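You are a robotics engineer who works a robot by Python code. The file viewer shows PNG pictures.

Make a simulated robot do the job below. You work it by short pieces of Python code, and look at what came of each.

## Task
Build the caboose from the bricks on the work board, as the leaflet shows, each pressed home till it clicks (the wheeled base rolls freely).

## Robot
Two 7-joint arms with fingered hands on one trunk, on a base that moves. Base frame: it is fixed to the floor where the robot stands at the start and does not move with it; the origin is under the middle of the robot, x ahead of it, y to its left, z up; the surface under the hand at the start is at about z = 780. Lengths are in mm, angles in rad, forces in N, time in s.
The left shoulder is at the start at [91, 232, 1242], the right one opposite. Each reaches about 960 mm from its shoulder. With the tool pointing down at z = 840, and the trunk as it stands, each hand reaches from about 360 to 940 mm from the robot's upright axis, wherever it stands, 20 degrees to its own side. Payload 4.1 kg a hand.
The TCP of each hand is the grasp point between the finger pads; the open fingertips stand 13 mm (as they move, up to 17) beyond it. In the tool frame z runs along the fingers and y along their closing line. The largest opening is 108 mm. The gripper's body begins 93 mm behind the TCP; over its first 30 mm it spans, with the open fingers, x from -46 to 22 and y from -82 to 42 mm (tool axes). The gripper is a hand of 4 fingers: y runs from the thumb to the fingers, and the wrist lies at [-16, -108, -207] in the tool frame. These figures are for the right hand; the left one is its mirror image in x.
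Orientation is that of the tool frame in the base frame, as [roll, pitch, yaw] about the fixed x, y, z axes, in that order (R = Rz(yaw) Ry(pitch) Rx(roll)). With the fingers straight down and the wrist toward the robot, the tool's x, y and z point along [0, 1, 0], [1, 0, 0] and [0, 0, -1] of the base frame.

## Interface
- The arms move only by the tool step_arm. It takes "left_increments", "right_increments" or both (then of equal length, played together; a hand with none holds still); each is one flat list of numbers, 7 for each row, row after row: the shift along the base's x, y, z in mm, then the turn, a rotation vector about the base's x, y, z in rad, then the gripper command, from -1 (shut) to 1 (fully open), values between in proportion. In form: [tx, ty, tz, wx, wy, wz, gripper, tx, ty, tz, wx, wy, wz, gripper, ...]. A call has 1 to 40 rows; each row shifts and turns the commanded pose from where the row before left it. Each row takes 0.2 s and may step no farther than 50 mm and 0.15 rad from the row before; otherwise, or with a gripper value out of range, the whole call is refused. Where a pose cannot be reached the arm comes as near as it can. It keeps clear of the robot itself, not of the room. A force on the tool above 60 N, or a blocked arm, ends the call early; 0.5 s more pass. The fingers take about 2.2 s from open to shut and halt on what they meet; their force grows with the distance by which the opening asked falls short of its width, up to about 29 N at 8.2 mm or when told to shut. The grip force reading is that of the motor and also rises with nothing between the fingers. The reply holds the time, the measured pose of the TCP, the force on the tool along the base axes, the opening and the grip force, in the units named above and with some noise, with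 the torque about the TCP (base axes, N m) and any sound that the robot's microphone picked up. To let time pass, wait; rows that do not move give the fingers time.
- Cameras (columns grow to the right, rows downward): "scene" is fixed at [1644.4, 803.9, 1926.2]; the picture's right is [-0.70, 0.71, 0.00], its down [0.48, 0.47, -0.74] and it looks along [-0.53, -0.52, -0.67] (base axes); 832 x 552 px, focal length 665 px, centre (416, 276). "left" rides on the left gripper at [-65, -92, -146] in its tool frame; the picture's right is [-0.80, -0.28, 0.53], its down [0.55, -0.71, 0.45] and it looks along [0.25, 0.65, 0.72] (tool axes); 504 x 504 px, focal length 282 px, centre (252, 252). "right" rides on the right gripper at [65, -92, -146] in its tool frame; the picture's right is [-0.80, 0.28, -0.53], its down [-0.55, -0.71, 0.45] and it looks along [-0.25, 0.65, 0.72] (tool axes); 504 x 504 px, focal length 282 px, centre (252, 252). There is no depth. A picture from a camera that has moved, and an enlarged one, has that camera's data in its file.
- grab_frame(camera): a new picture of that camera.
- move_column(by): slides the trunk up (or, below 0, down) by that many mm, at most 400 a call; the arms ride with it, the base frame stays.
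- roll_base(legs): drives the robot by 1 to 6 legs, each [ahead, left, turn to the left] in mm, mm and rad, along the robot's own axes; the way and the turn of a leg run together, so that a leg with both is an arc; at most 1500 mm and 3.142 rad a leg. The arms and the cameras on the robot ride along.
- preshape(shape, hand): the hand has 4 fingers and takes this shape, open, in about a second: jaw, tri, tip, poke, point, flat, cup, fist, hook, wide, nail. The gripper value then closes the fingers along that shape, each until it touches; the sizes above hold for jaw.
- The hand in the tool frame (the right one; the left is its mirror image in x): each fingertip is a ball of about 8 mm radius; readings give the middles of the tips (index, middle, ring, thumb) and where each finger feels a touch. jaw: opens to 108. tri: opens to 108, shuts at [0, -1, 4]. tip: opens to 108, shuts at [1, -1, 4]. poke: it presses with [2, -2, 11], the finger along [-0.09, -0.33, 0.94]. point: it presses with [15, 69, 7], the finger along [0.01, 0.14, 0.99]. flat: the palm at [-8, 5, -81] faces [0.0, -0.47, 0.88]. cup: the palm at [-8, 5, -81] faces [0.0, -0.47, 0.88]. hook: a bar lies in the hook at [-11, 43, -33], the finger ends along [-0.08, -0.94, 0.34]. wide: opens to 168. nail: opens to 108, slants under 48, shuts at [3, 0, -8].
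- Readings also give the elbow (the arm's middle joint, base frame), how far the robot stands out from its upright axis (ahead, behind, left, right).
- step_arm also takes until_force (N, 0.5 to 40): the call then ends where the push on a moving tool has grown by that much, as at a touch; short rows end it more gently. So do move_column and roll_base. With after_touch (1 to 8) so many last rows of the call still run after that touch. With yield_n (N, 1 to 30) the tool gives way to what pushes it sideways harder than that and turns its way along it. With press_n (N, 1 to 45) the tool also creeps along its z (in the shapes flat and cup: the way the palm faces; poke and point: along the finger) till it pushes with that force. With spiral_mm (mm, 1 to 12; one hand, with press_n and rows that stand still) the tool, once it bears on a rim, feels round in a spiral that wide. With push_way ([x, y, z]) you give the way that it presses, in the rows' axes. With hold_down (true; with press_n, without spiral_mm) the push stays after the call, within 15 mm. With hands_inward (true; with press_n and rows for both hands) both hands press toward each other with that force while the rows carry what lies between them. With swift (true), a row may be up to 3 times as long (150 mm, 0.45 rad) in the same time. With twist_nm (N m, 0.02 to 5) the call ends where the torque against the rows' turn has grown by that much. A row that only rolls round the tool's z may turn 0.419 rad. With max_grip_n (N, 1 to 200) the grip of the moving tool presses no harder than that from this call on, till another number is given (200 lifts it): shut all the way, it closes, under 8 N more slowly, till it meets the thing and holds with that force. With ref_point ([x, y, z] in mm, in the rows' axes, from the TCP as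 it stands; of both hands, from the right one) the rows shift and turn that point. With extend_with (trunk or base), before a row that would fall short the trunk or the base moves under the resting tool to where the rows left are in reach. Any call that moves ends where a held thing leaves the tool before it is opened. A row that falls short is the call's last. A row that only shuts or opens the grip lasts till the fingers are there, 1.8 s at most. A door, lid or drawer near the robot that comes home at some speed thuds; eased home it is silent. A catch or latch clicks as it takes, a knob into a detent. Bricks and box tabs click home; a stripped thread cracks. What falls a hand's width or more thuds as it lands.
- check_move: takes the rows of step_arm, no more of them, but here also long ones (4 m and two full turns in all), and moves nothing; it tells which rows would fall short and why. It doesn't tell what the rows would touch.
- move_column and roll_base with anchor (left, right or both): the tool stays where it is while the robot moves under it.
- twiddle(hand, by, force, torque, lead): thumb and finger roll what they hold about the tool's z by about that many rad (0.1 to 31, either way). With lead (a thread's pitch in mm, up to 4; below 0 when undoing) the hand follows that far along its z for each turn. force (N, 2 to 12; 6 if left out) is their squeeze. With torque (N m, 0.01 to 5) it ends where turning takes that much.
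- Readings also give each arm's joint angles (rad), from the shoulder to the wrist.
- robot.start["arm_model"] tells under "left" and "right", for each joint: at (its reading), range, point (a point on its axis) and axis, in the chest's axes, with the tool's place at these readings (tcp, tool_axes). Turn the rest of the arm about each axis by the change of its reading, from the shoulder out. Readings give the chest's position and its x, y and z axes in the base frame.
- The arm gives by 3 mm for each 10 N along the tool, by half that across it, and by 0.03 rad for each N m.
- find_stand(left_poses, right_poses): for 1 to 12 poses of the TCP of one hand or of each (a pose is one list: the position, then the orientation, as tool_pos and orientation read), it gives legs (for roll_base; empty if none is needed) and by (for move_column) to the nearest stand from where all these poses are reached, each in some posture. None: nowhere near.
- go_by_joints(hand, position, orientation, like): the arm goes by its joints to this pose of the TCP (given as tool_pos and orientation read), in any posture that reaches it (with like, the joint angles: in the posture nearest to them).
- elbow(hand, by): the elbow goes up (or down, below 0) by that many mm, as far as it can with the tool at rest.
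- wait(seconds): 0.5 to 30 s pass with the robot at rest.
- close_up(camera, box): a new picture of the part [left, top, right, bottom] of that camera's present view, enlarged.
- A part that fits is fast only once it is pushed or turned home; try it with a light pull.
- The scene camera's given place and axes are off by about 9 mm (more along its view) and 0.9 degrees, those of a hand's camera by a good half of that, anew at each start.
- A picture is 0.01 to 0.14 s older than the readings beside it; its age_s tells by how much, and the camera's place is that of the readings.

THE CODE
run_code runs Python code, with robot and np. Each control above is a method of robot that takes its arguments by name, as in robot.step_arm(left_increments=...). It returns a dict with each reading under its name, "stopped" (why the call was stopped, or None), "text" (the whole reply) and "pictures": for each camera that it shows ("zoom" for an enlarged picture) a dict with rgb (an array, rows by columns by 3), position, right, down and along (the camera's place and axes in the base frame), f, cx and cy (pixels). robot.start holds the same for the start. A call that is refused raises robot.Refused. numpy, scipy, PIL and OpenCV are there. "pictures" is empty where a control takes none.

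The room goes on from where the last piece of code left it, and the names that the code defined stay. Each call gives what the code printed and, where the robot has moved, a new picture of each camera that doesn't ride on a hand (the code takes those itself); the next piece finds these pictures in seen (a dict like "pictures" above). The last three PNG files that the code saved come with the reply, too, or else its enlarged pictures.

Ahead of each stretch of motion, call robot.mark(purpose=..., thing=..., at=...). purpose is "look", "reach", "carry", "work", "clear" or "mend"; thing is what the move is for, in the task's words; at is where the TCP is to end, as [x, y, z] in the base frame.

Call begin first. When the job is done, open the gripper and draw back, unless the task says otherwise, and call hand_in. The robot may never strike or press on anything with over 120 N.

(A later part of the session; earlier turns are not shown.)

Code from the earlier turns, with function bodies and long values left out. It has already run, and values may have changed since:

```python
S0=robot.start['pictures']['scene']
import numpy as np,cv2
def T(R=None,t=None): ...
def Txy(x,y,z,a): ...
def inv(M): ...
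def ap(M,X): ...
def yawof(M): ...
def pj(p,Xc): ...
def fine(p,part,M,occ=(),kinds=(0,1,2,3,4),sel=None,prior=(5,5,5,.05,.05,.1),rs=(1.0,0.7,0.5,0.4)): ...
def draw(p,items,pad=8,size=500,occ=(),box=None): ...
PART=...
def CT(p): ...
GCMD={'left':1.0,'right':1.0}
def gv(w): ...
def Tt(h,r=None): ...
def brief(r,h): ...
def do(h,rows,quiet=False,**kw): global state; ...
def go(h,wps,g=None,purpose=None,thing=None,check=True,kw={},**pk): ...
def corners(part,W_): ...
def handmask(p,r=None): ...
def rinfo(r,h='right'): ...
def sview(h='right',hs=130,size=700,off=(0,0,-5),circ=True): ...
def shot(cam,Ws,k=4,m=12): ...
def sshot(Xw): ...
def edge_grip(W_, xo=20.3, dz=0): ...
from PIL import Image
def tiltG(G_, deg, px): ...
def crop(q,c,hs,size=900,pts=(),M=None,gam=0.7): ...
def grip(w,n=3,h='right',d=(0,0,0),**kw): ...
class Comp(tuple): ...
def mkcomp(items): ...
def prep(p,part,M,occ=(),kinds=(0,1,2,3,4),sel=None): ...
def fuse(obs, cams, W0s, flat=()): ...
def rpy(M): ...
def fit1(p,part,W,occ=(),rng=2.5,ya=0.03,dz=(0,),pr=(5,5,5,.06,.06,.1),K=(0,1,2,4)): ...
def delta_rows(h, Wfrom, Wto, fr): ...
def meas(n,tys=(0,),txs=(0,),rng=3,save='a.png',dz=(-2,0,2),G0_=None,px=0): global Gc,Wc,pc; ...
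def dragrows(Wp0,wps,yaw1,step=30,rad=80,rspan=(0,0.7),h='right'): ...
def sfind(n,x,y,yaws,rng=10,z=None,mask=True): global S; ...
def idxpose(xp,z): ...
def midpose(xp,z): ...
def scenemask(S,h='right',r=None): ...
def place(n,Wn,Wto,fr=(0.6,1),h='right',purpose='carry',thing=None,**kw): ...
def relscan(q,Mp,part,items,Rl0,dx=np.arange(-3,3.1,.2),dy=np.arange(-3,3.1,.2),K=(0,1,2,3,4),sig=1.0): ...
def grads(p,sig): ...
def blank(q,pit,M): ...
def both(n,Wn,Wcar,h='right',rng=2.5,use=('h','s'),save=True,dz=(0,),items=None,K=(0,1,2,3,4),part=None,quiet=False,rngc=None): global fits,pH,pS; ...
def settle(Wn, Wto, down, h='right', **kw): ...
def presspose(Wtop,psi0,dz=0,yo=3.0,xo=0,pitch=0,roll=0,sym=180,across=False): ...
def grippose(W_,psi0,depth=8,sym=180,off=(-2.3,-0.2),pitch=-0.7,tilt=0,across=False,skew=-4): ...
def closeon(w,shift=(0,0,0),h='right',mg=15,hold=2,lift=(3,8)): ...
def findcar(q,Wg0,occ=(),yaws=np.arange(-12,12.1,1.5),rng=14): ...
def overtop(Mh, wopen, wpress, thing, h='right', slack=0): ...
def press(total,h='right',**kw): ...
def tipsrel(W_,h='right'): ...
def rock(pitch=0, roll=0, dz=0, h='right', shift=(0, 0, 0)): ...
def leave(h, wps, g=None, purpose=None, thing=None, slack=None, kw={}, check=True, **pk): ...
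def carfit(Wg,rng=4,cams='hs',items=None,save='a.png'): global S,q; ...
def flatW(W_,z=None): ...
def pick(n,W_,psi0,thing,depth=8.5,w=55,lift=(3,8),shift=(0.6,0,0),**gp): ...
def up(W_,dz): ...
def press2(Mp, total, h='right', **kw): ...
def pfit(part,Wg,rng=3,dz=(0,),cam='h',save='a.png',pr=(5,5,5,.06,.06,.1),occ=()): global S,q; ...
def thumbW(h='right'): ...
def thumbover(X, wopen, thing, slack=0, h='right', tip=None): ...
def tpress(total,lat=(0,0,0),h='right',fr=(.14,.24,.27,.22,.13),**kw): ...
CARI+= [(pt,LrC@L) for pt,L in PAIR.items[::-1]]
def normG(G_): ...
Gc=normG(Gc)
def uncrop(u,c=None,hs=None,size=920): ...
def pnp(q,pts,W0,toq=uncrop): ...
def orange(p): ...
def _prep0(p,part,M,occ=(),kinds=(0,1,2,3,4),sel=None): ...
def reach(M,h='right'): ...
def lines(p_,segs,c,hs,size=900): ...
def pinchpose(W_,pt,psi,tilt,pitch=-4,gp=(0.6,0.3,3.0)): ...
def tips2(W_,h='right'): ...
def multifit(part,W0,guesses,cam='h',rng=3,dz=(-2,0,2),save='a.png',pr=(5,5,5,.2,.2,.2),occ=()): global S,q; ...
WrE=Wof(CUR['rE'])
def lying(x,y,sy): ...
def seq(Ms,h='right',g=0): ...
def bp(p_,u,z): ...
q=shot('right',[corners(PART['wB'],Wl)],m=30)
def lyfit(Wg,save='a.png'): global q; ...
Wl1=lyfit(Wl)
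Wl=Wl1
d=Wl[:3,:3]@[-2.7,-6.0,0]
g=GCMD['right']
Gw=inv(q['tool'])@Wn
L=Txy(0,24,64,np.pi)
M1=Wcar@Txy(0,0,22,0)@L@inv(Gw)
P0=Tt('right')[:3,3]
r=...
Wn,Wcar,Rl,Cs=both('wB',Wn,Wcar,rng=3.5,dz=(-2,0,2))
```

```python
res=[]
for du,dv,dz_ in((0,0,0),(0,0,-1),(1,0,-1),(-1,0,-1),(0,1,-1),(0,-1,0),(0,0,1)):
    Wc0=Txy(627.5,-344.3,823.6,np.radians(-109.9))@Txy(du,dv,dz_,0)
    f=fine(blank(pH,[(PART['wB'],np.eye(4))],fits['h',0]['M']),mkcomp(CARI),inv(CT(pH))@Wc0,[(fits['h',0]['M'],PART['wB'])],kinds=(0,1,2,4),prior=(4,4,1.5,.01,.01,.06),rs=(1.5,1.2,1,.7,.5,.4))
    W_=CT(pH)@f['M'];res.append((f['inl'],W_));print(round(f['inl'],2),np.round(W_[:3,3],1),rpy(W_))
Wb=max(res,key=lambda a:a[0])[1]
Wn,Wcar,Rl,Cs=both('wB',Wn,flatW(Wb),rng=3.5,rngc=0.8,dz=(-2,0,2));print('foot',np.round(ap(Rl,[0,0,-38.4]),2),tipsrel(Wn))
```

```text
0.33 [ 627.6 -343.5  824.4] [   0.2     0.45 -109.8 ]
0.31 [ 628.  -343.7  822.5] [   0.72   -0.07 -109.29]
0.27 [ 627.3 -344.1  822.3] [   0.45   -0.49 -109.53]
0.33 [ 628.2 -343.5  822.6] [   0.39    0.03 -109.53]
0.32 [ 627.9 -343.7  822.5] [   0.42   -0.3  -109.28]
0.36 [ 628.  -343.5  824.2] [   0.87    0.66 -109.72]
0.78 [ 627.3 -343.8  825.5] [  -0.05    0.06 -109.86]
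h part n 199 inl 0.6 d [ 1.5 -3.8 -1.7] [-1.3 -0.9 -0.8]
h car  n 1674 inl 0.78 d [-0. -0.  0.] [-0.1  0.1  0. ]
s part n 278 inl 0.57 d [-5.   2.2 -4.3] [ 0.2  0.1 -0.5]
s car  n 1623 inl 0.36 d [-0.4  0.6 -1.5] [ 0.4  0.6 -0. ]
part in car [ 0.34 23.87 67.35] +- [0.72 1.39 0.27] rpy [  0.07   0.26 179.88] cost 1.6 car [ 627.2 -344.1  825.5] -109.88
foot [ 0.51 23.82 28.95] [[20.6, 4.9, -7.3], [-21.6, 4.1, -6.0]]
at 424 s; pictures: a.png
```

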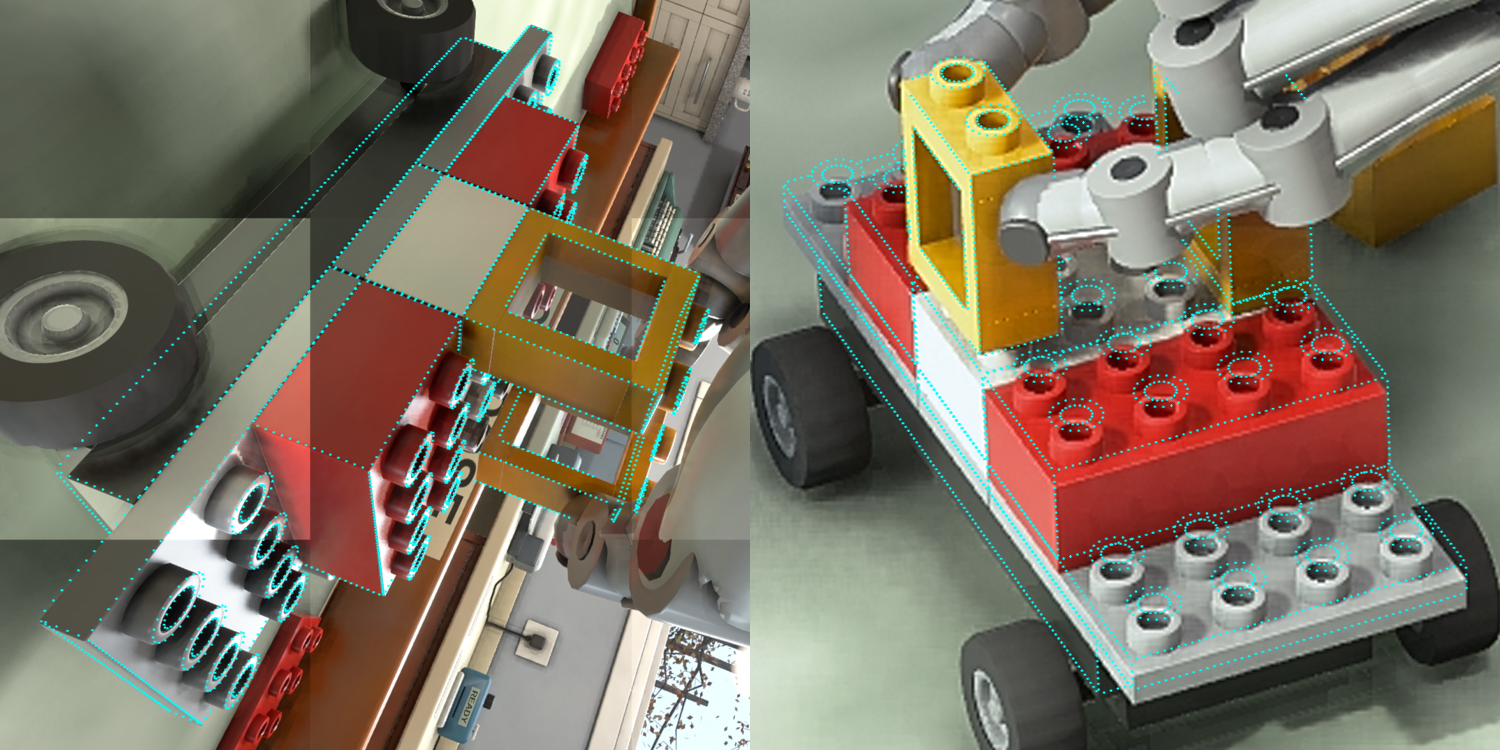

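```python
def both(n,Wn,Wcar,h='right',rng=2.5,use=('h','s'),save=True,dz=(0,),items=None,K=(0,1,2,3,4),part=None,quiet=False,rngc=None,zoom=False):
    global pH,pS,fits
    items=items or CARI;car=mkcomp(items);part=part or PART[n];obs=[];cams=[];fits={}
    pit=part.items if isinstance(part,Comp) else [(part,np.eye(4))]
    Kc=K if items[0][0][2]!=12 else (0,1,2,4);prc=(4,4,2,.01,.01,.06);prp=(5,5,5,.06,.06,.1)
    for c in use:
        if c=='h':
            q=shot(h,[corners(pt,Wn@L) for pt,L in pit]+[corners(pt,Wcar@L) for pt,L in items],m=10);handmask(q);pH=q;sg=[1,1,1,.004,.004,.004]
        else:
            q=sshot((Wn[:3,3]+Wcar[:3,3])/2);q['refdepth']=ap(inv(CT(q)),Wn[:3,3])[2]+8;scenemask(q,h);pS=q;sg=[1.,1.,1.,.003,.003,.003]
        cams.append((CT(q),sg,T(None,Wn[:3,3])))
        def tryfit(qq,pt,Ws_,oc,rg,dzs,Kk,pr):
            best=None
            for W_ in Ws_:
                try:f=fit1(qq,pt,W_,oc,rg,dz=dzs,K=Kk,pr=pr)
                except Exception as e:f=None
                if f is not None and (best is None or f['inl']*f['n']>best['inl']*best['n']):best=f
            return best
        fp=tryfit(q,part,[Wn],[(Wcar@L,pt) for pt,L in items],rng,dz,K,prp)
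        Wp=CT(q)@fp['M'] if fp is not None and fp['inl']>0.45 else Wn
        qq=blank(q,pit,inv(CT(q))@Wp)
        fc=tryfit(qq,car,[up(Wcar,z) for z in((0,) if items[0][0][2]!=12 else (0,-1.5,1.5))],[(Wp@L,pt) for pt,L in pit],rngc or rng,(0,),Kc,prc)
        if fc is not None and fc['inl']>0.45:
            Wk=CT(q)@fc['M'];f2=tryfit(q,part,[Wk@inv(Wcar)@Wn,Wp],[(Wk@L,pt) for pt,L in items],1.5,(0,),K,prp)
            if f2 is not None and (fp is None or f2['inl']>fp['inl']):fp=f2
        for b,(f,W_) in enumerate(((fp,Wn),(fc,Wcar))):
            if f is None:print(c,b,'no fit');continue
            d=inv(W_)@CT(q)@f['M'];fits[c,b]=f
            if not quiet:print(c,'part' if b==0 else 'car ','n',f['n'],'inl',round(f['inl'],2),'d',np.round(d[:3,3],1),np.round(rpy(d),1))
            if f['inl']>0.4 and f['n']>40:obs.append((len(cams)-1,b,f))
    Ws,Cs,s=fuse(obs,cams,[Wn,Wcar],flat=(1,));Rl=inv(Ws[1])@Ws[0]
    C=np.linalg.inv(s.jac.T@s.jac);A=np.zeros((3,len(s.x)));A[:,:3]=Rl[:3,:3];A[:,6:9]=-np.eye(3);A[0,11]=Rl[1,3];A[1,11]=-Rl[0,3];sd=np.sqrt(np.diag(A@C@A.T))
    print('part in car',np.round(Rl[:3,3],2),'+-',np.round(sd,2),'rpy',np.round(rpy(Rl),2),'cost',round(s.cost,1),'car',np.round(Ws[1][:3,3],1),round(np.degrees(yawof(Ws[1])),2))
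    if save:
        ims=[]
        for c,C in zip(use,Cs):
            p_=pH if c=='h' else pS;comp=mkcomp(items+[(pt,Rl@L) for pt,L in pit]);box=None
            ims.append(draw(p_,[(comp,inv(C)@Ws[1])],pad=6,size=750) if not zoom else draw(p_,[(part,inv(C)@Ws[0])],pad=40 if c=='h' else 25,size=750))
        o=Image.new('RGB',(750*len(ims),750));[o.paste(im,(750*i,0)) for i,im in enumerate(ims)];o.save('a.png')
    return Ws[0],Ws[1],Rl,Cs
Wcar=Txy(627.4,-344.2,823.7,np.radians(-109.88))
Wn,Wcar,Rl,Cs=both('wB',Wcar@Txy(0.5,0,6,0)@L,Wcar,rng=3,dz=(-2,0,2),zoom=True);print('foot',np.round(ap(Rl,[0,0,-38.4]),2),tipsrel(Wn))
```

```text
h part n 208 inl 0.67 d [0.6 0.2 2.8] [-1.4 -0.6  0.4]
h car  n 1673 inl 0.78 d [-0.4 -0.2  1.8] [-0.1  0.1  0. ]
s part n 276 inl 0.64 d [-7.8  3.4 -5.7] [ 0.2  0.7 -0.2]
s car  n 1629 inl 0.61 d [ 2.1 -0.8 -2.3] [ 0.  -0.2  0.1]
part in car [ 0.34 23.73 70.97] +- [0.31 0.29 0.18] rpy [ -0.07   0.16 180.  ] cost 3.3 car [ 627.6 -343.8  823.8] -109.88
foot [ 0.44 23.78 32.57] [[20.2, 5.0, -9.2], [-22.0, 4.3, -7.8]]
at 424 s; pictures: a.png
```

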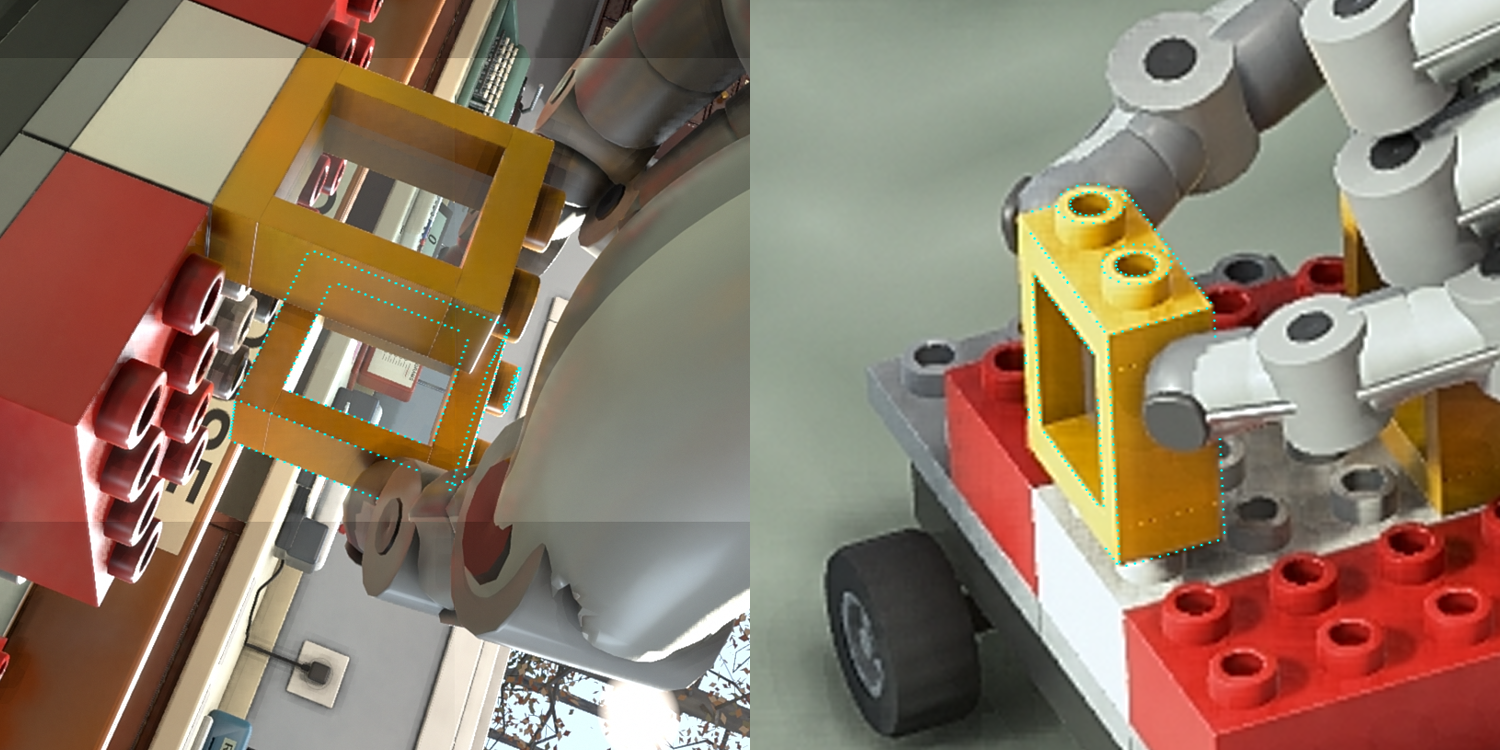

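```python
robot.mark(purpose='mend',thing='second window, back onto the caboose',at=[float(v) for v in Tt('right')[:3,3]-[0,0,7]])
Wn=settle(Wn,Wcar@L,-1.0)
Wn,Wcar,Rl,Cs=both('wB',Wn,Wcar,rng=3,dz=(-1.5,0,1.5),zoom=True);print('foot',np.round(ap(Rl,[0,0,-38.4]),2),tipsrel(Wn))
```

```text
t=425.1 right pos [ 644.  -349.6  882.2] ori [3.12, 1.226, 2.784] F [-0.8, 0.8, 4.1] Tq [-0.02, 0.0, -0.01] w 28.7 gf 13.2 | stop: None []
['right_fingertips: [[0.7, 21.0, 4.0], [-8.7, -2.2, -63.6], [-27.7, -3.4, -70.6], [-1.0, -21.0, 3.7]]', 'right_touch: [[-1.0, 15.9, 4.3], -, -, [-1.1, -16.3, 2.7]]']
h part n 206 inl 0.65 d [-1.1  1.8  1.7] [-0.9 -1.4  0.2]
h car  n 1601 inl 0.77 d [-0.7 -0.3  0.6] [-0.   0.2 -0. ]
s part n 282 inl 0.64 d [-7.6  4.2 -4.2] [0.5 0.4 0.1]
s car  n 1576 inl 0.61 d [ 2.5 -1.  -2.6] [ 0.  -0.2  0.1]
part in car [ 0.39 23.9  66.98] +- [0.32 0.29 0.19] rpy [  -0.07   -0.6  -179.9 ] cost 2.2 car [ 627.7 -343.3  823.8] -109.88
foot [-0.02 23.94 28.58] [[21.0, 3.1, -10.6], [-21.0, 2.5, -8.8]]
at 425 s; pictures: scene, a.png
```

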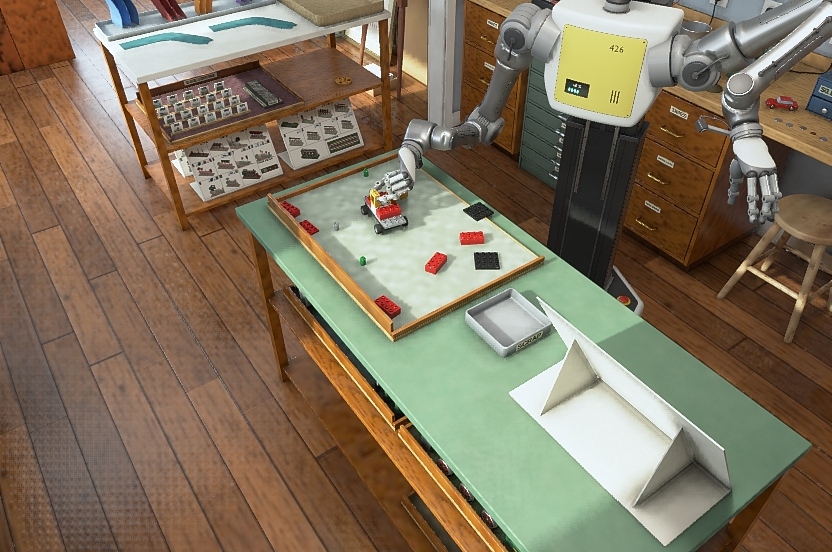

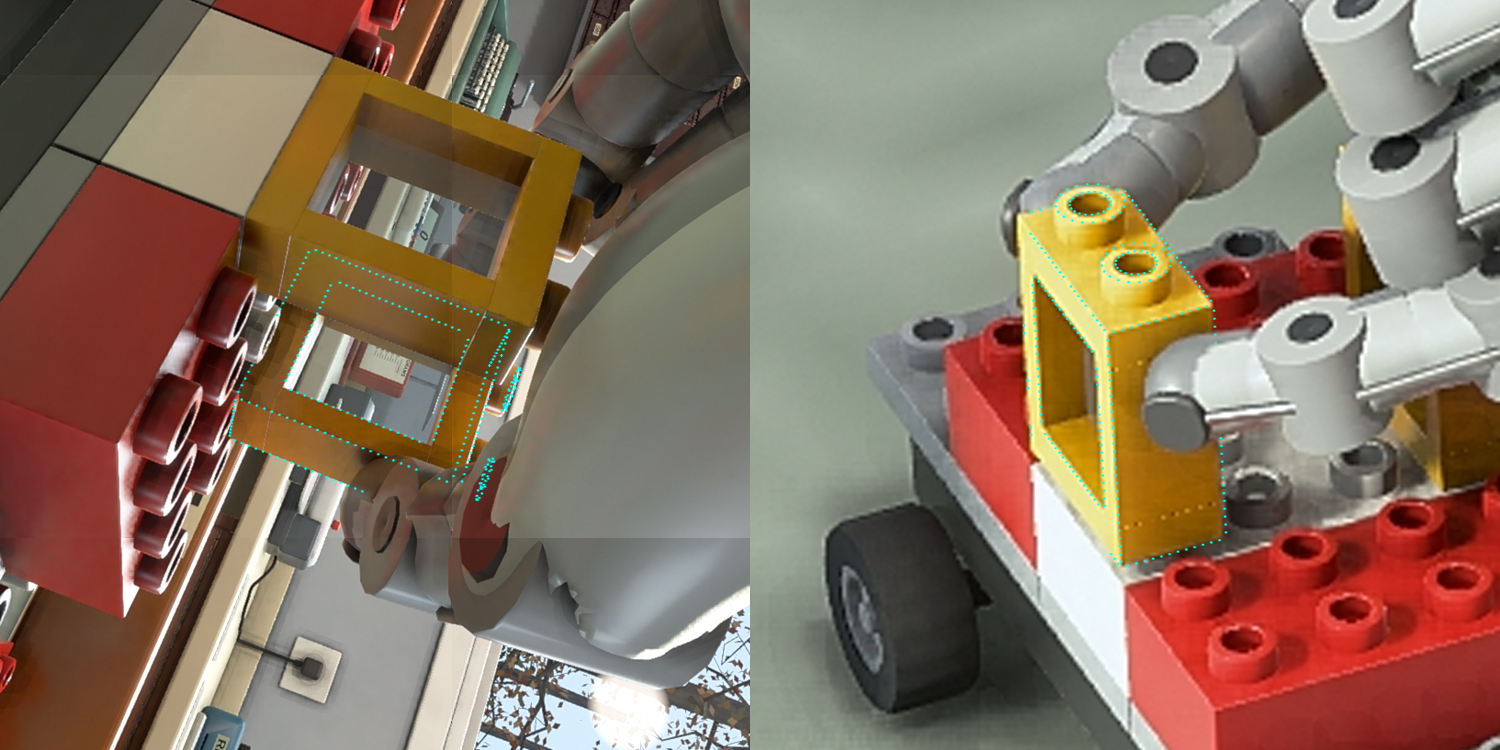

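```python
robot.mark(purpose='work',thing='second window',at=[float(v) for v in Tt('right')[:3,3]-[0,0,3]])
g=GCMD['right'];r=do('right',[[0,0,-2,0,0,0,g]]*3+[[0,0,-0.5,0,0,0,g]]);rinfo(r)
Wn,Wcar,Rl,Cs=both('wB',up(Wn,-2.5),Wcar,rng=3,dz=(-1.5,0,1.5),zoom=True);print('foot',np.round(ap(Rl,[0,0,-38.4]),2),tipsrel(Wn))
```

```text
t=426.4 right pos [ 644.5 -350.8  880.2] ori [3.118, 1.233, 2.783] F [0.1, -1.3, 8.8] Tq [0.03, 0.0, 0.02] w 28.4 gf 12.7 | stop: None ['heard: click']
['right_fingertips: [[0.7, 21.0, 4.0], [-8.7, -2.2, -63.6], [-27.7, -3.4, -70.6], [-1.0, -21.0, 3.7]]', 'right_touch: [[-0.4, 15.9, 4.0], -, -, [-0.5, -16.3, 3.8]]']
h part n 142 inl 0.65 d [-0.  -0.5  0.5] [-1.6 -0.4  0.3]
h car  n 1520 inl 0.75 d [ 0.4  0.1 -1.2] [-0.2  0.1  0.1]
s part n 248 inl 0.65 d [-3.1  0.9 -3.1] [ 0.2  0.8 -0.1]
s car  n 1519 inl 0.62 d [ 2.6 -0.7 -2.2] [-0.  -0.2  0.1]
part in car [-1.07 24.58 65.63] +- [0.34 0.3  0.21] rpy [   0.01    0.94 -179.17] cost 10.3 car [ 627.4 -343.9  823.7] -109.92
foot [-0.44 24.58 27.24] [[19.6, 2.6, -10.6], [-22.5, 2.5, -9.9]]
at 426 s; pictures: scene, a.png
```

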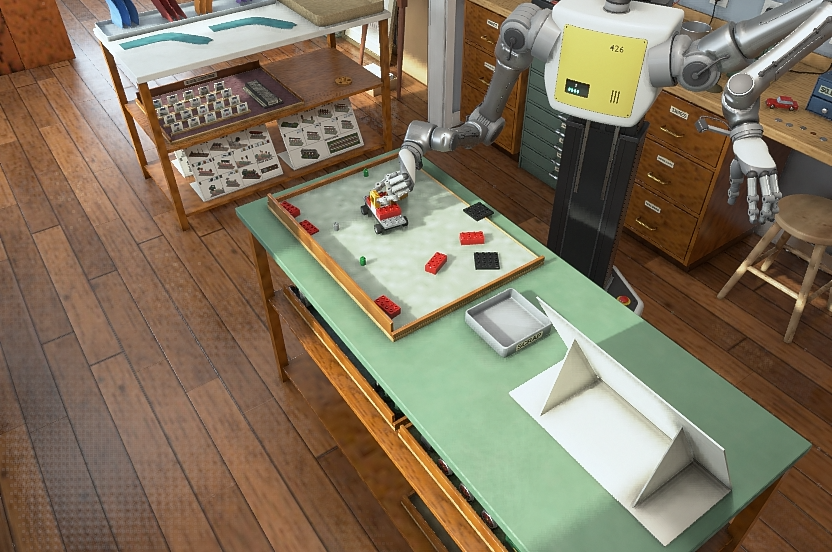

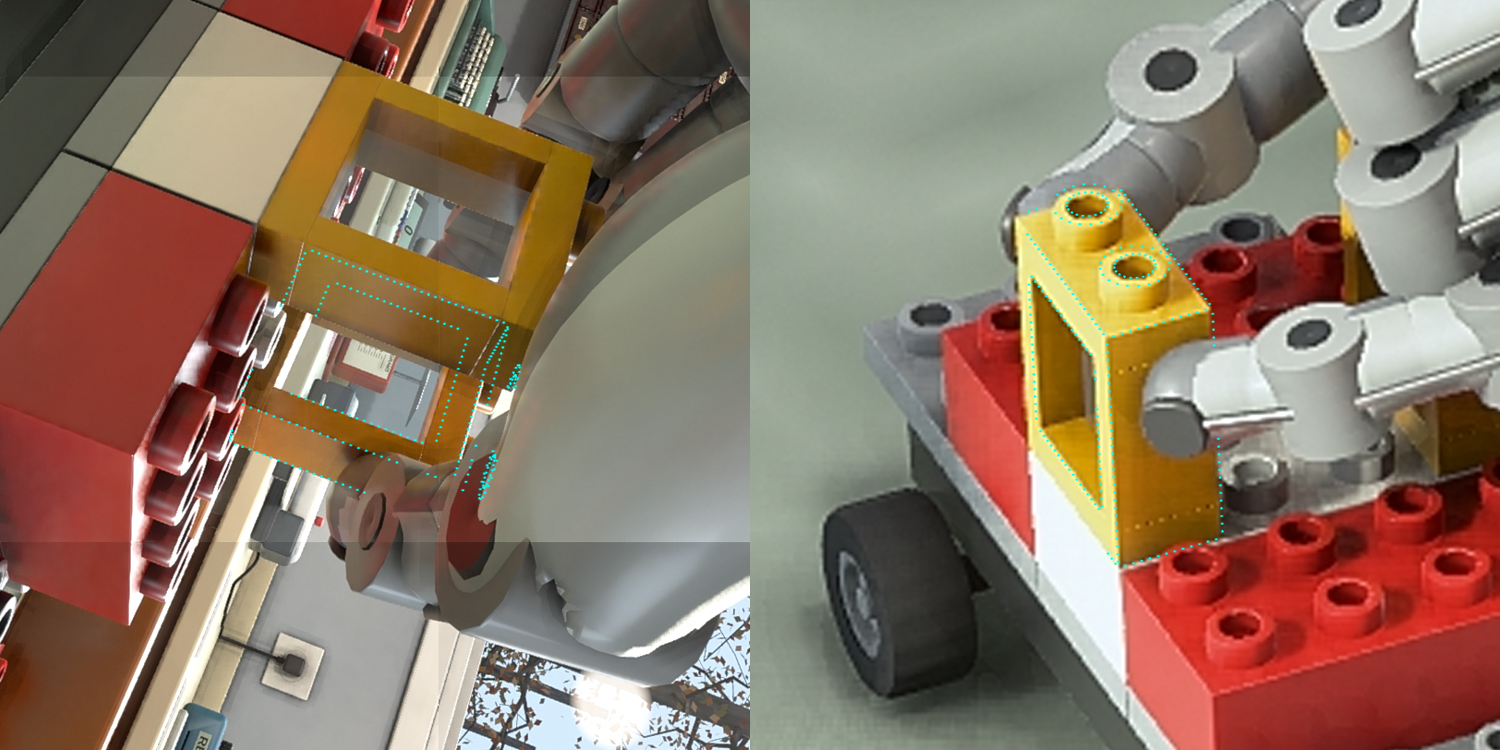

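```python
CARI.append((PART['wB'],L));g=GCMD['right']
robot.mark(purpose='clear',thing='second window',at=[float(v) for v in Tt('right')[:3,3]+[0,0,55]])
r=do('right',[[0,0,3.5,0,0,0,g],[0,0,0,0,0,0,gv(50)],[0,0,2,0,0,0,gv(50)]],max_grip_n=200);rinfo(r);print(tipsrel(Wcar@L))
sview('right',150,circ=False,size=800).save('b.png')
```

```text
t=428.5 right pos [ 643.3 -350.7  880.3] ori [3.126, 1.225, 2.791] F [-0.4, 0.2, -0.4] Tq [-0.02, 0.01, -0.04] w 51.0 gf 0.1 | stop: None []
['right_fingertips: [[-0.2, 31.8, 3.5], [-9.1, -4.3, -51.0], [-26.7, -8.8, -59.5], [-3.6, -34.4, 2.9]]']
[[30.9, 3.8, -8.2], [-35.3, 2.4, -5.1]]
at 429 s; pictures: scene, b.png
```

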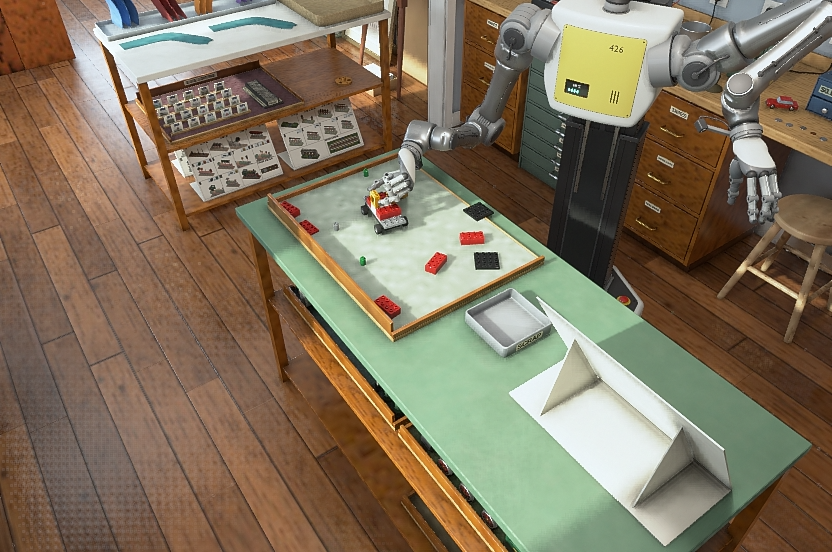

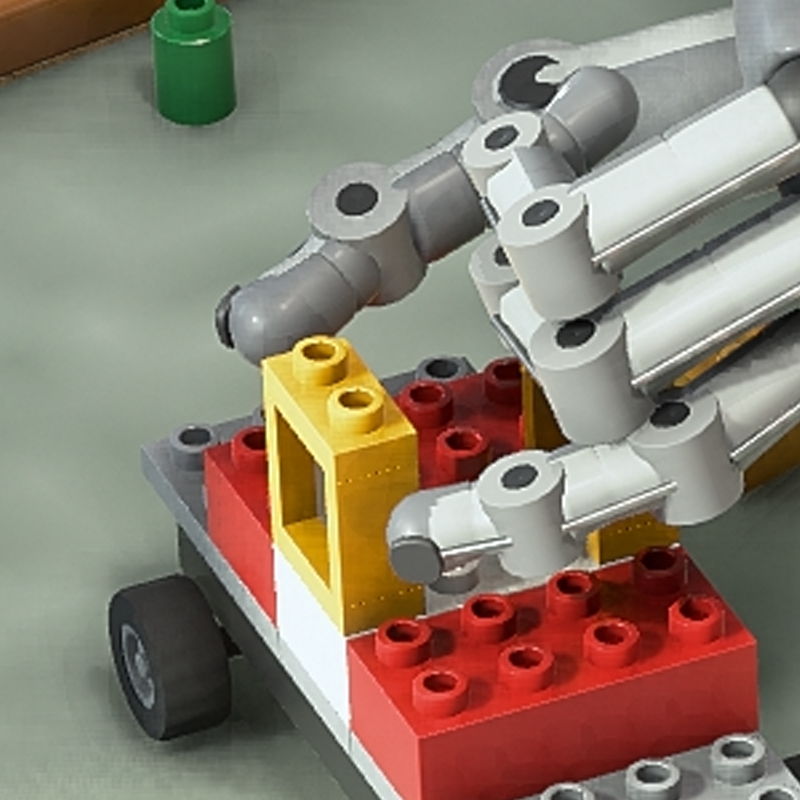

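```python
g0=dict(S0);g0['cam']='scene';Mt=Tt('right');Sx=sshot(ap(Mt,(0,0,-5)));c0=pj(Sx,ap(inv(CT(Sx))@Mt,(0,0,-5)))
def ontool(u,x,c=c0,hs=150,size=800,p_=Sx):
    uv=uncrop(u,c,hs,size);A=inv(Mt)@CT(p_);d=A[:3,:3]@np.array([(uv[0]-p_['cx'])/p_['f'],(uv[1]-p_['cy'])/p_['f'],1]);return np.round(A[:3,3]+d*(x-A[0,3])/d[0],1)
for nm,u,xs in(('ring PIP',(538,213),(-36,-39)),('ring DIP',(500,135),(-34,-37)),('mid PIP',(575,332),(-18,-20)),('idx PIP',(670,412),(-2,-4)),('idx DIP',(518,475),(-5,-8)),('idx nail',(415,560),(0,)),('thumb IP',(357,198),(-12,-15)),('thumb MP',(527,80),(-14,-18)),('ring tip',(595,110),(-27,))):
    print(nm,[ontool(u,x).tolist() for x in xs])
Mh=up(grippose(WrE,14.6),56);P0=Tt('right')[:3,3]
r=go('right',[[P0[0],P0[1],940],[Mh[0,3]-5,Mh[1,3]-70,925],Mh],gv(100),'reach','red 2x4 brick',rad=25,rspan=(0.14,0.95),gspan=(0.2,0.9))
r=robot.preshape(shape='tri',hand='right');state=r;GCMD['right']=1.0;brief(r,'right');print(r['right_joint angles'])
meas('rE',G0_=inv(Tt('right'))@WrE,rng=4)
S=sshot(Wcar[:3,3]+[0,0,25]);scenemask(S)
f=fit1(S,mkcomp(CARI),up(Wcar,-1),rng=5,pr=(4,4,1,.01,.01,.06));W2=CT(S)@f['M'];print(f['n'],round(f['inl'],2),np.round(W2[:3,3],1),rpy(W2));draw(S,[(mkcomp(CARI),f['M'])],pad=10,size=750).save('b.png')
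```

```text
ring PIP [[-36.0, 20.9, -37.5], [-39.0, 24.6, -36.9]]
ring DIP [[-34.0, -4.6, -41.5], [-37.0, -0.9, -40.9]]
mid PIP [[-18.0, 30.7, -32.8], [-20.0, 33.1, -32.4]]
idx PIP [[-2.0, 42.5, -39.6], [-4.0, 44.8, -39.2]]
idx DIP [[-5.0, 39.1, -12.0], [-8.0, 42.7, -11.5]]
idx nail [[0.0, 37.9, 10.1]]
thumb IP [[-12.0, -38.0, -19.3], [-15.0, -34.2, -18.8]]
thumb MP [[-14.0, -38.6, -55.3], [-18.0, -33.6, -54.5]]
ring tip [[-27.0, -5.6, -58.3]]
t=432.3 right pos [673.5 -94.8 863. ] ori [3.131, 0.003, 1.754] F [0.2, 0.7, 0.0] Tq [-0.04, 0.0, 0.0] w 102.8 gf 0.1 | stop: None []
   err [1.19 2.63 0.57] [-3.25  1.05 -1.44] rows 17
t=433.2 right pos [673.6 -95.1 862.9] ori [3.131, 0.001, 1.754] F [0.2, 0.7, 0.2] Tq [0.03, -0.02, 0.03] w 103.4 gf 0.1 | stop: None []
[0.403, 0.176, -0.298, 1.911, -0.007, -1.637, 0.497]
rE in tool [-4.9  -3.44 51.97] world [ 672.53 -101.79  810.11] rpy deg [  -0.11    0.06 -165.46] n 491 inl 0.84
tips in part [[-61.3, -9.2, 47.0], [-57.3, 7.8, 48.7], [58.1, -2.1, 48.9]]
2244 0.61 [ 626.8 -344.6  822.2] [   0.02   -0.14 -109.79]
at 433 s; pictures: scene, a.png, b.png
```

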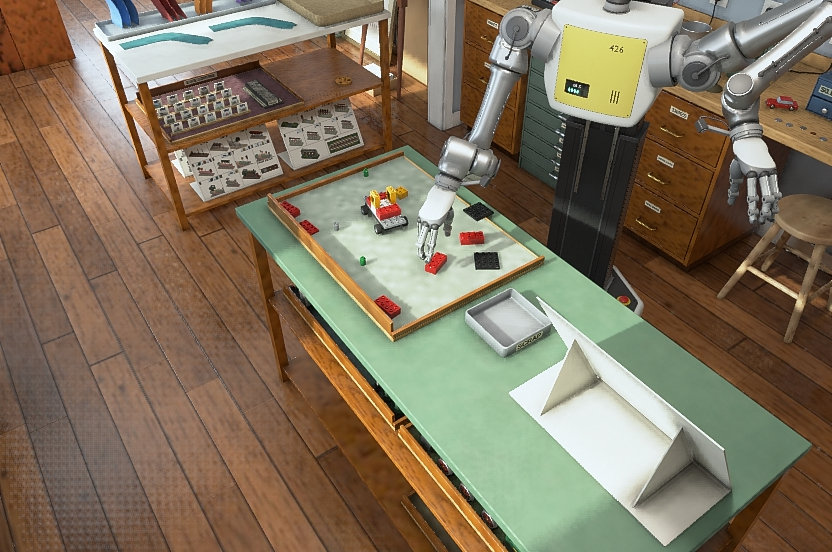

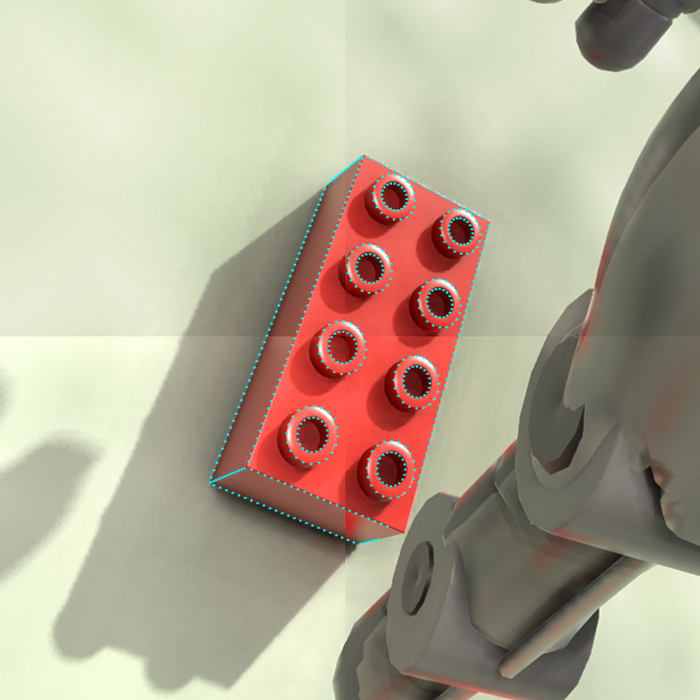

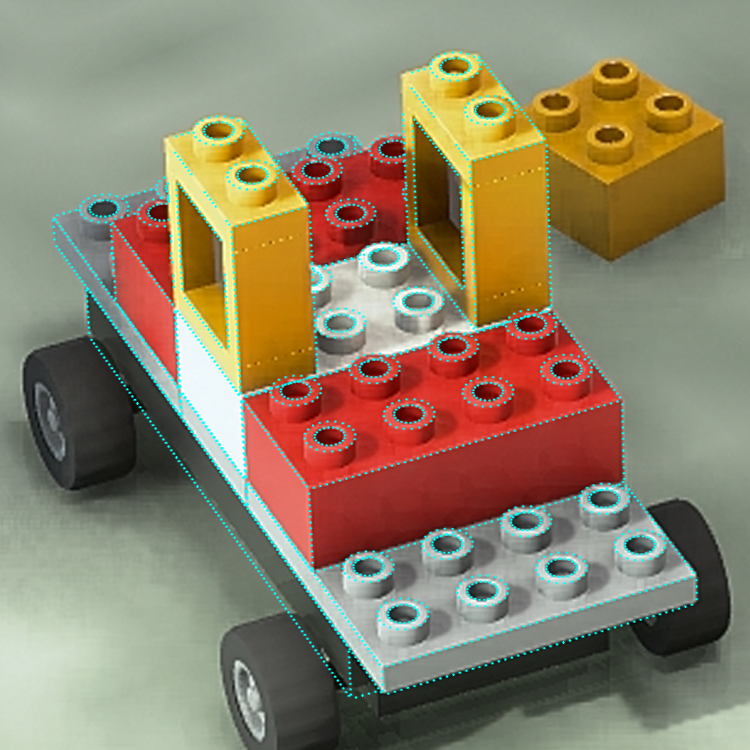

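```python
Wcar=Txy(627.2,-344.0,823.7,np.radians(-109.8))
W_=flatW(Wc,810.5)
Mg=grippose(W_,14.6,depth=9)
r=go('right',[up(Mg,20)],gv(77),'reach','red 2x4 brick',nmin=4,gspan=(0,0.7))
meas('rE',G0_=inv(Tt('right'))@W_,rng=3)
G=pick('rE',flatW(Wc),14.6,'red 2x4 brick',depth=9)
```

```text
t=434.5 right pos [672.3 -99.4 824.2] ori [3.131, 0.001, 1.754] F [-0.7, -0.3, -0.8] Tq [0.01, -0.02, 0.02] w 78.6 gf 0.1 | stop: None []
   err [ 0.04  0.1  -1.1 ] [-1.28  1.41 -0.82] rows 4
rE in tool [-0.68 -1.36 13.83] world [ 671.64 -100.33  811.75] rpy deg [   0.35    0.43 -165.28] n 413 inl 0.85
tips in part [[-49.1, -5.5, 10.9], [-46.7, 11.5, 10.9], [44.9, 0.6, 10.6]]
t=435.6 right pos [670.8 -99.5 806. ] ori [3.126, -0.004, 1.762] F [0.5, -0.1, -0.3] Tq [-0.02, -0.01, 0.0] w 75.9 gf 0.0 | stop: None []
   err [-0.56 -1.45 -0.55] [ 4.56 -2.56  4.08] rows 3
   tips [[-44.8, -6.9, -8.6], [-44.9, 10.6, -8.2], [46.7, 0.4, -9.5]]
t=437.7 right pos [671.3 -99.1 817.3] ori [3.126, -0.004, 1.762] F [-0.3, 0.7, 0.6] Tq [-0.02, 0.01, -0.02] w 57.8 gf 9.8 | stop: None []
['right_fingertips: [[9.1, 36.7, 4.6], [-8.8, 37.9, 4.0], [-26.5, -4.9, -69.7], [-3.4, -38.8, 3.6]]', 'right_touch: [[9.8, 29.9, 4.1], [-9.5, 31.2, 4.0], -, [-4.5, -33.2, 3.0]]']
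rE in tool [-1.   -1.32 -3.41] world [671.74 -99.01 820.91] rpy deg [  -0.36    1.04 -166.07] n 269 inl 0.83
tips in part [[-38.5, -8.1, -8.1], [-38.8, 9.8, -7.4], [37.6, 0.5, -7.0]]
at 438 s; pictures: scene, a.png
```

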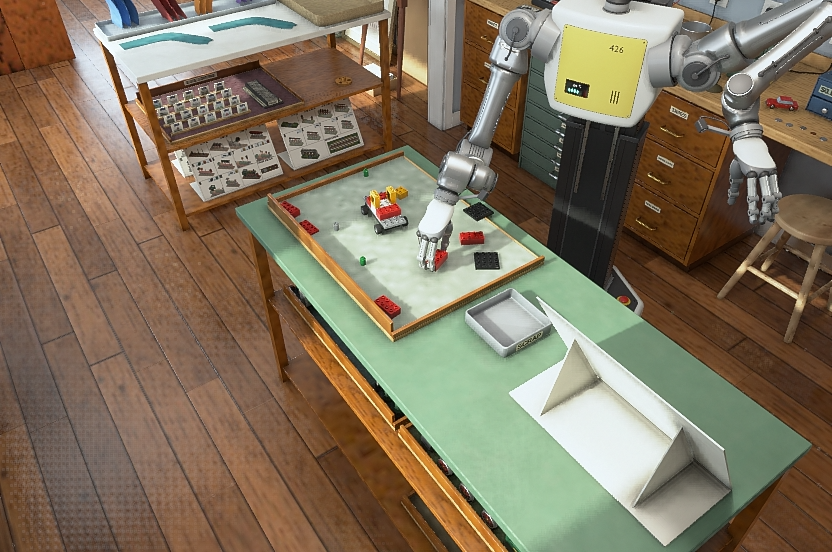

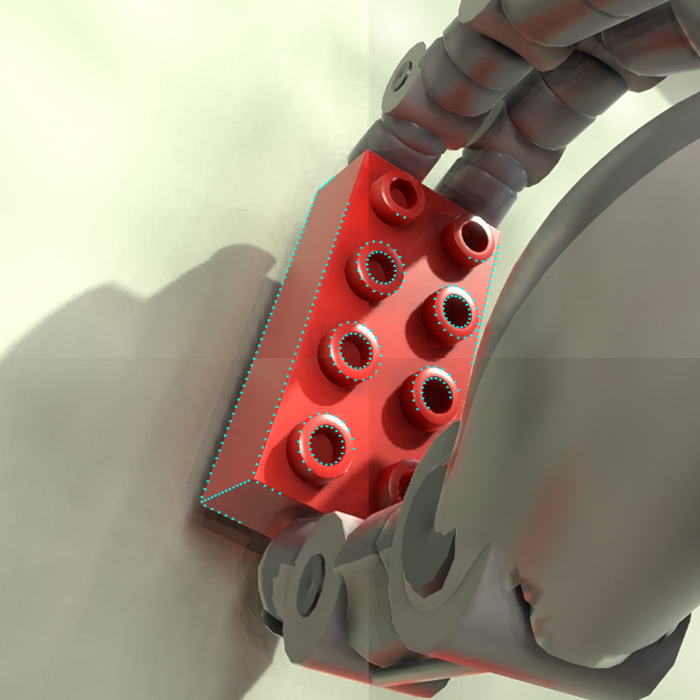

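```python
def carry(n,L,side,zfly,thing='red 2x4 brick',wp0=None,part=None,hov=14,off=5,**pk):
    global Gc,Wn,Wcar,Rl,Cs
    Gc=normG(Gc);Wh=Wcar@Txy(side*off,0,hov,0)@L;M1=Wh@inv(Gc);P0=Tt('right')[:3,3];d=M1[:3,3]-P0
    wps=[wp0 if wp0 is not None else [P0[0]+d[0]*.25,P0[1]+d[1]*.25,zfly-4],[M1[0,3],M1[1,3],zfly+4]+Wcar[:3,0]*side*2,M1]
    r=go('right',wps,None,'carry',thing,**dict(dict(rad=16,rspan=(0.08,0.8)),**pk));print(r['right_joint angles'])
    Wn,Wcar,Rl,Cs=both(n,Tt('right')@Gc,Wcar,rngc=4,rng=4,dz=(-2,0,2),part=part)
L=Txy(32,0,44.8,np.pi/2)
carry('rE',L,1,918)
```

```text
t=440.4 right pos [ 617.2 -378.3  878.8] ori [-3.137, 0.007, 1.176] F [-0.2, 0.0, -0.1] Tq [-0.04, 0.01, 0.0] w 57.7 gf 10.5 | stop: None []
   err [ 0.93  0.11 -0.29] [-2.22  4.82  1.15] rows 11
[0.145, 0.358, 0.115, 2.164, -0.021, -1.81, 0.606]
h part n 297 inl 0.97 d [-0.6  0.6  1. ] [-0.3  0.5 -0. ]
h car  n 1826 inl 0.84 d [-0.2 -0.8 -0.4] [-0.2  0.   0. ]
s part n 453 inl 0.64 d [-0.4 -0.9 -0.5] [-0.5  0.6  0.2]
s car  n 1856 inl 0.63 d [ 1.3 -0.4 -1.9] [ 0.  -0.2  0. ]
part in car [36.12  0.9  59.94] +- [0.24 0.22 0.28] rpy [-0.5   0.85 90.05] cost 1.0 car [ 627.1 -343.6  823.7] -109.79
at 440 s; pictures: scene, a.png
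```

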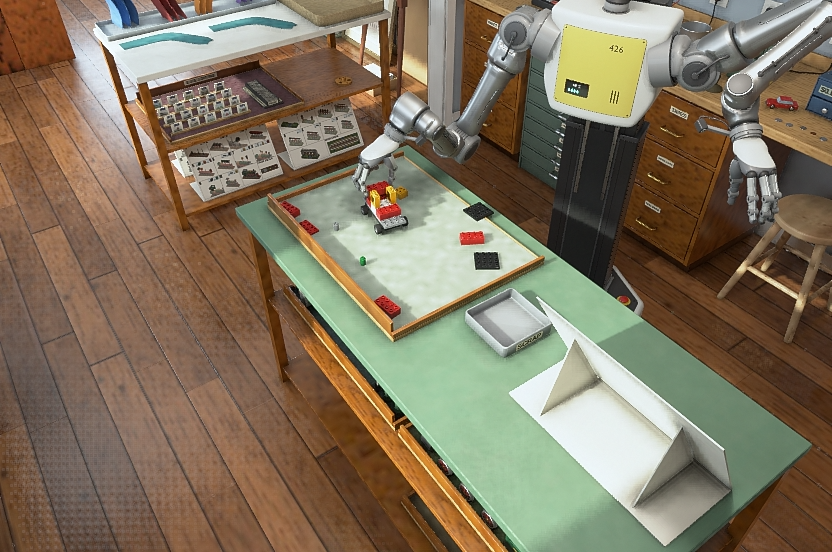

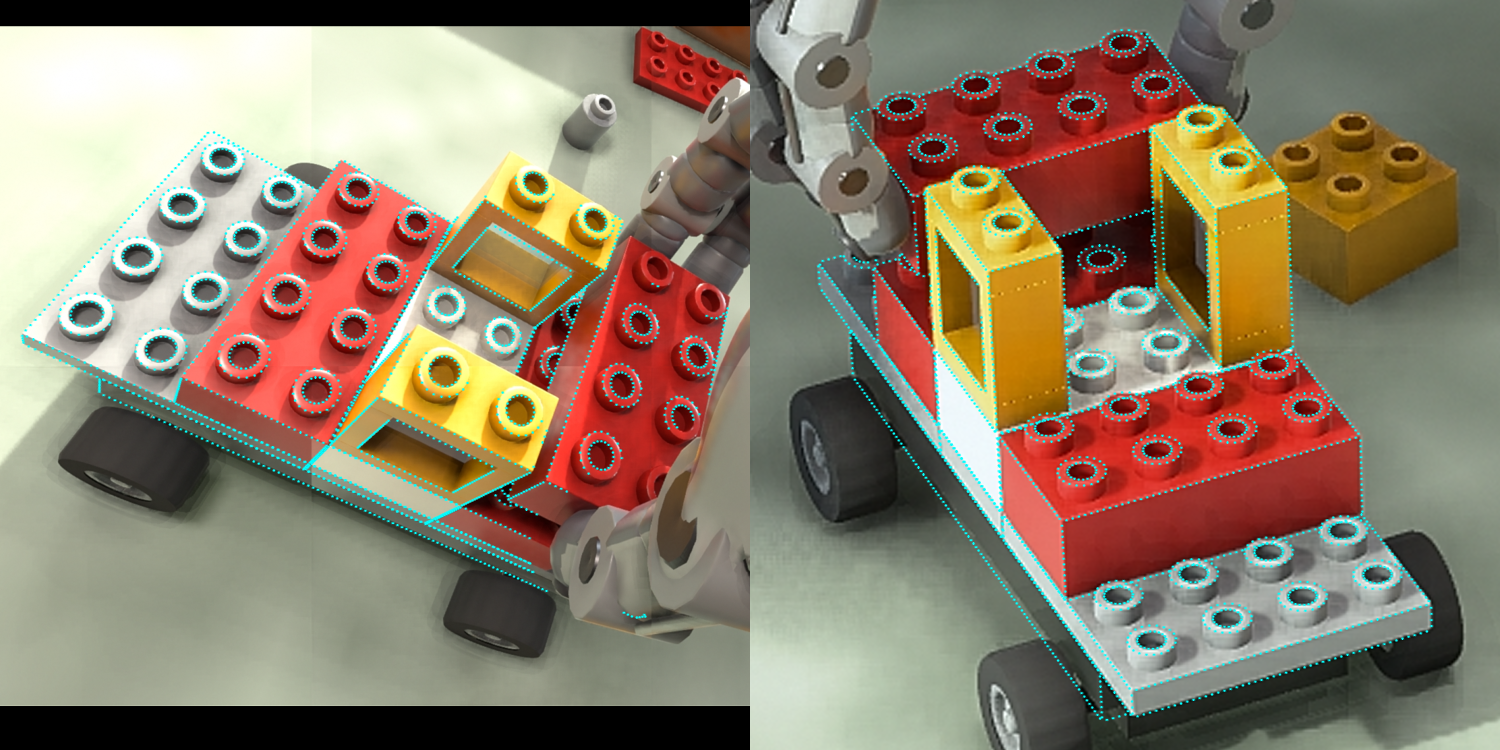

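```python
def near_(n,L,side,part=None):
    global Wn,Wcar,Rl,Cs
    Wn=place(n,Wn,Wcar@Txy(side*0.8,0,4.4+2,0)@L,fr=(0.5,0.85,1))
    Wn,Wcar,Rl,Cs=both(n,Wn,Wcar,rng=3.5,dz=(-2,0,2),part=part)
    e=(inv(L)@Rl);print('error',np.round(e[:3,3],2),rpy(e));return np.hypot(e[0,3],e[1,3])
def seat(n,L,side,part=None,down=1.0):
    global Wn,Wcar,Rl,Cs
    Wn=settle(Wn,Wcar@Txy(side*0.1,-0.15,0,0)@L,down)
    Wn,Wcar,Rl,Cs=both(n,Wn,Wcar,rng=3,dz=(-1.5,0,1.5),part=part)
    e=(inv(L)@Rl);print('error',np.round(e[:3,3],2),rpy(e));return e
if near_('rE',L,1)<1.8:seat('rE',L,1)
```

```text
t=441.5 right pos [ 614.3 -375.6  870.6] ori [3.132, -0.003, 1.173] F [0.6, -1.1, -0.3] Tq [-0.03, -0.01, 0.03] w 57.7 gf 10.3 | stop: None []
['right_fingertips: [[9.7, 36.0, 4.5], [-9.2, 36.0, 4.6], [-27.0, -4.6, -72.1], [-3.4, -38.8, 3.6]]', 'right_touch: [[9.8, 31.0, 3.6], [-9.7, 32.9, 3.5], -, [-3.3, -31.3, 2.5]]']
h part n 267 inl 0.96 d [ 1.2  0.3 -2.6] [0.7 0.2 0.3]
h car  n 1738 inl 0.83 d [-0.1 -0.4 -1.4] [-0.3  0.2  0.1]
s part n 329 inl 0.64 d [ 0.9 -2.1 -3.4] [0.5 0.4 0.3]
s car  n 1700 inl 0.63 d [ 1.4 -0.1 -1.6] [ 0.  -0.2  0. ]
part in car [34.31 -1.52 50.56] +- [0.24 0.22 0.28] rpy [ 0.74  0.28 90.14] cost 1.9 car [ 627.3 -343.4  823.6] -109.76
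error [-1.52 -2.31  5.76] [0.74 0.28 0.14]
at 442 s; pictures: scene, a.png
```

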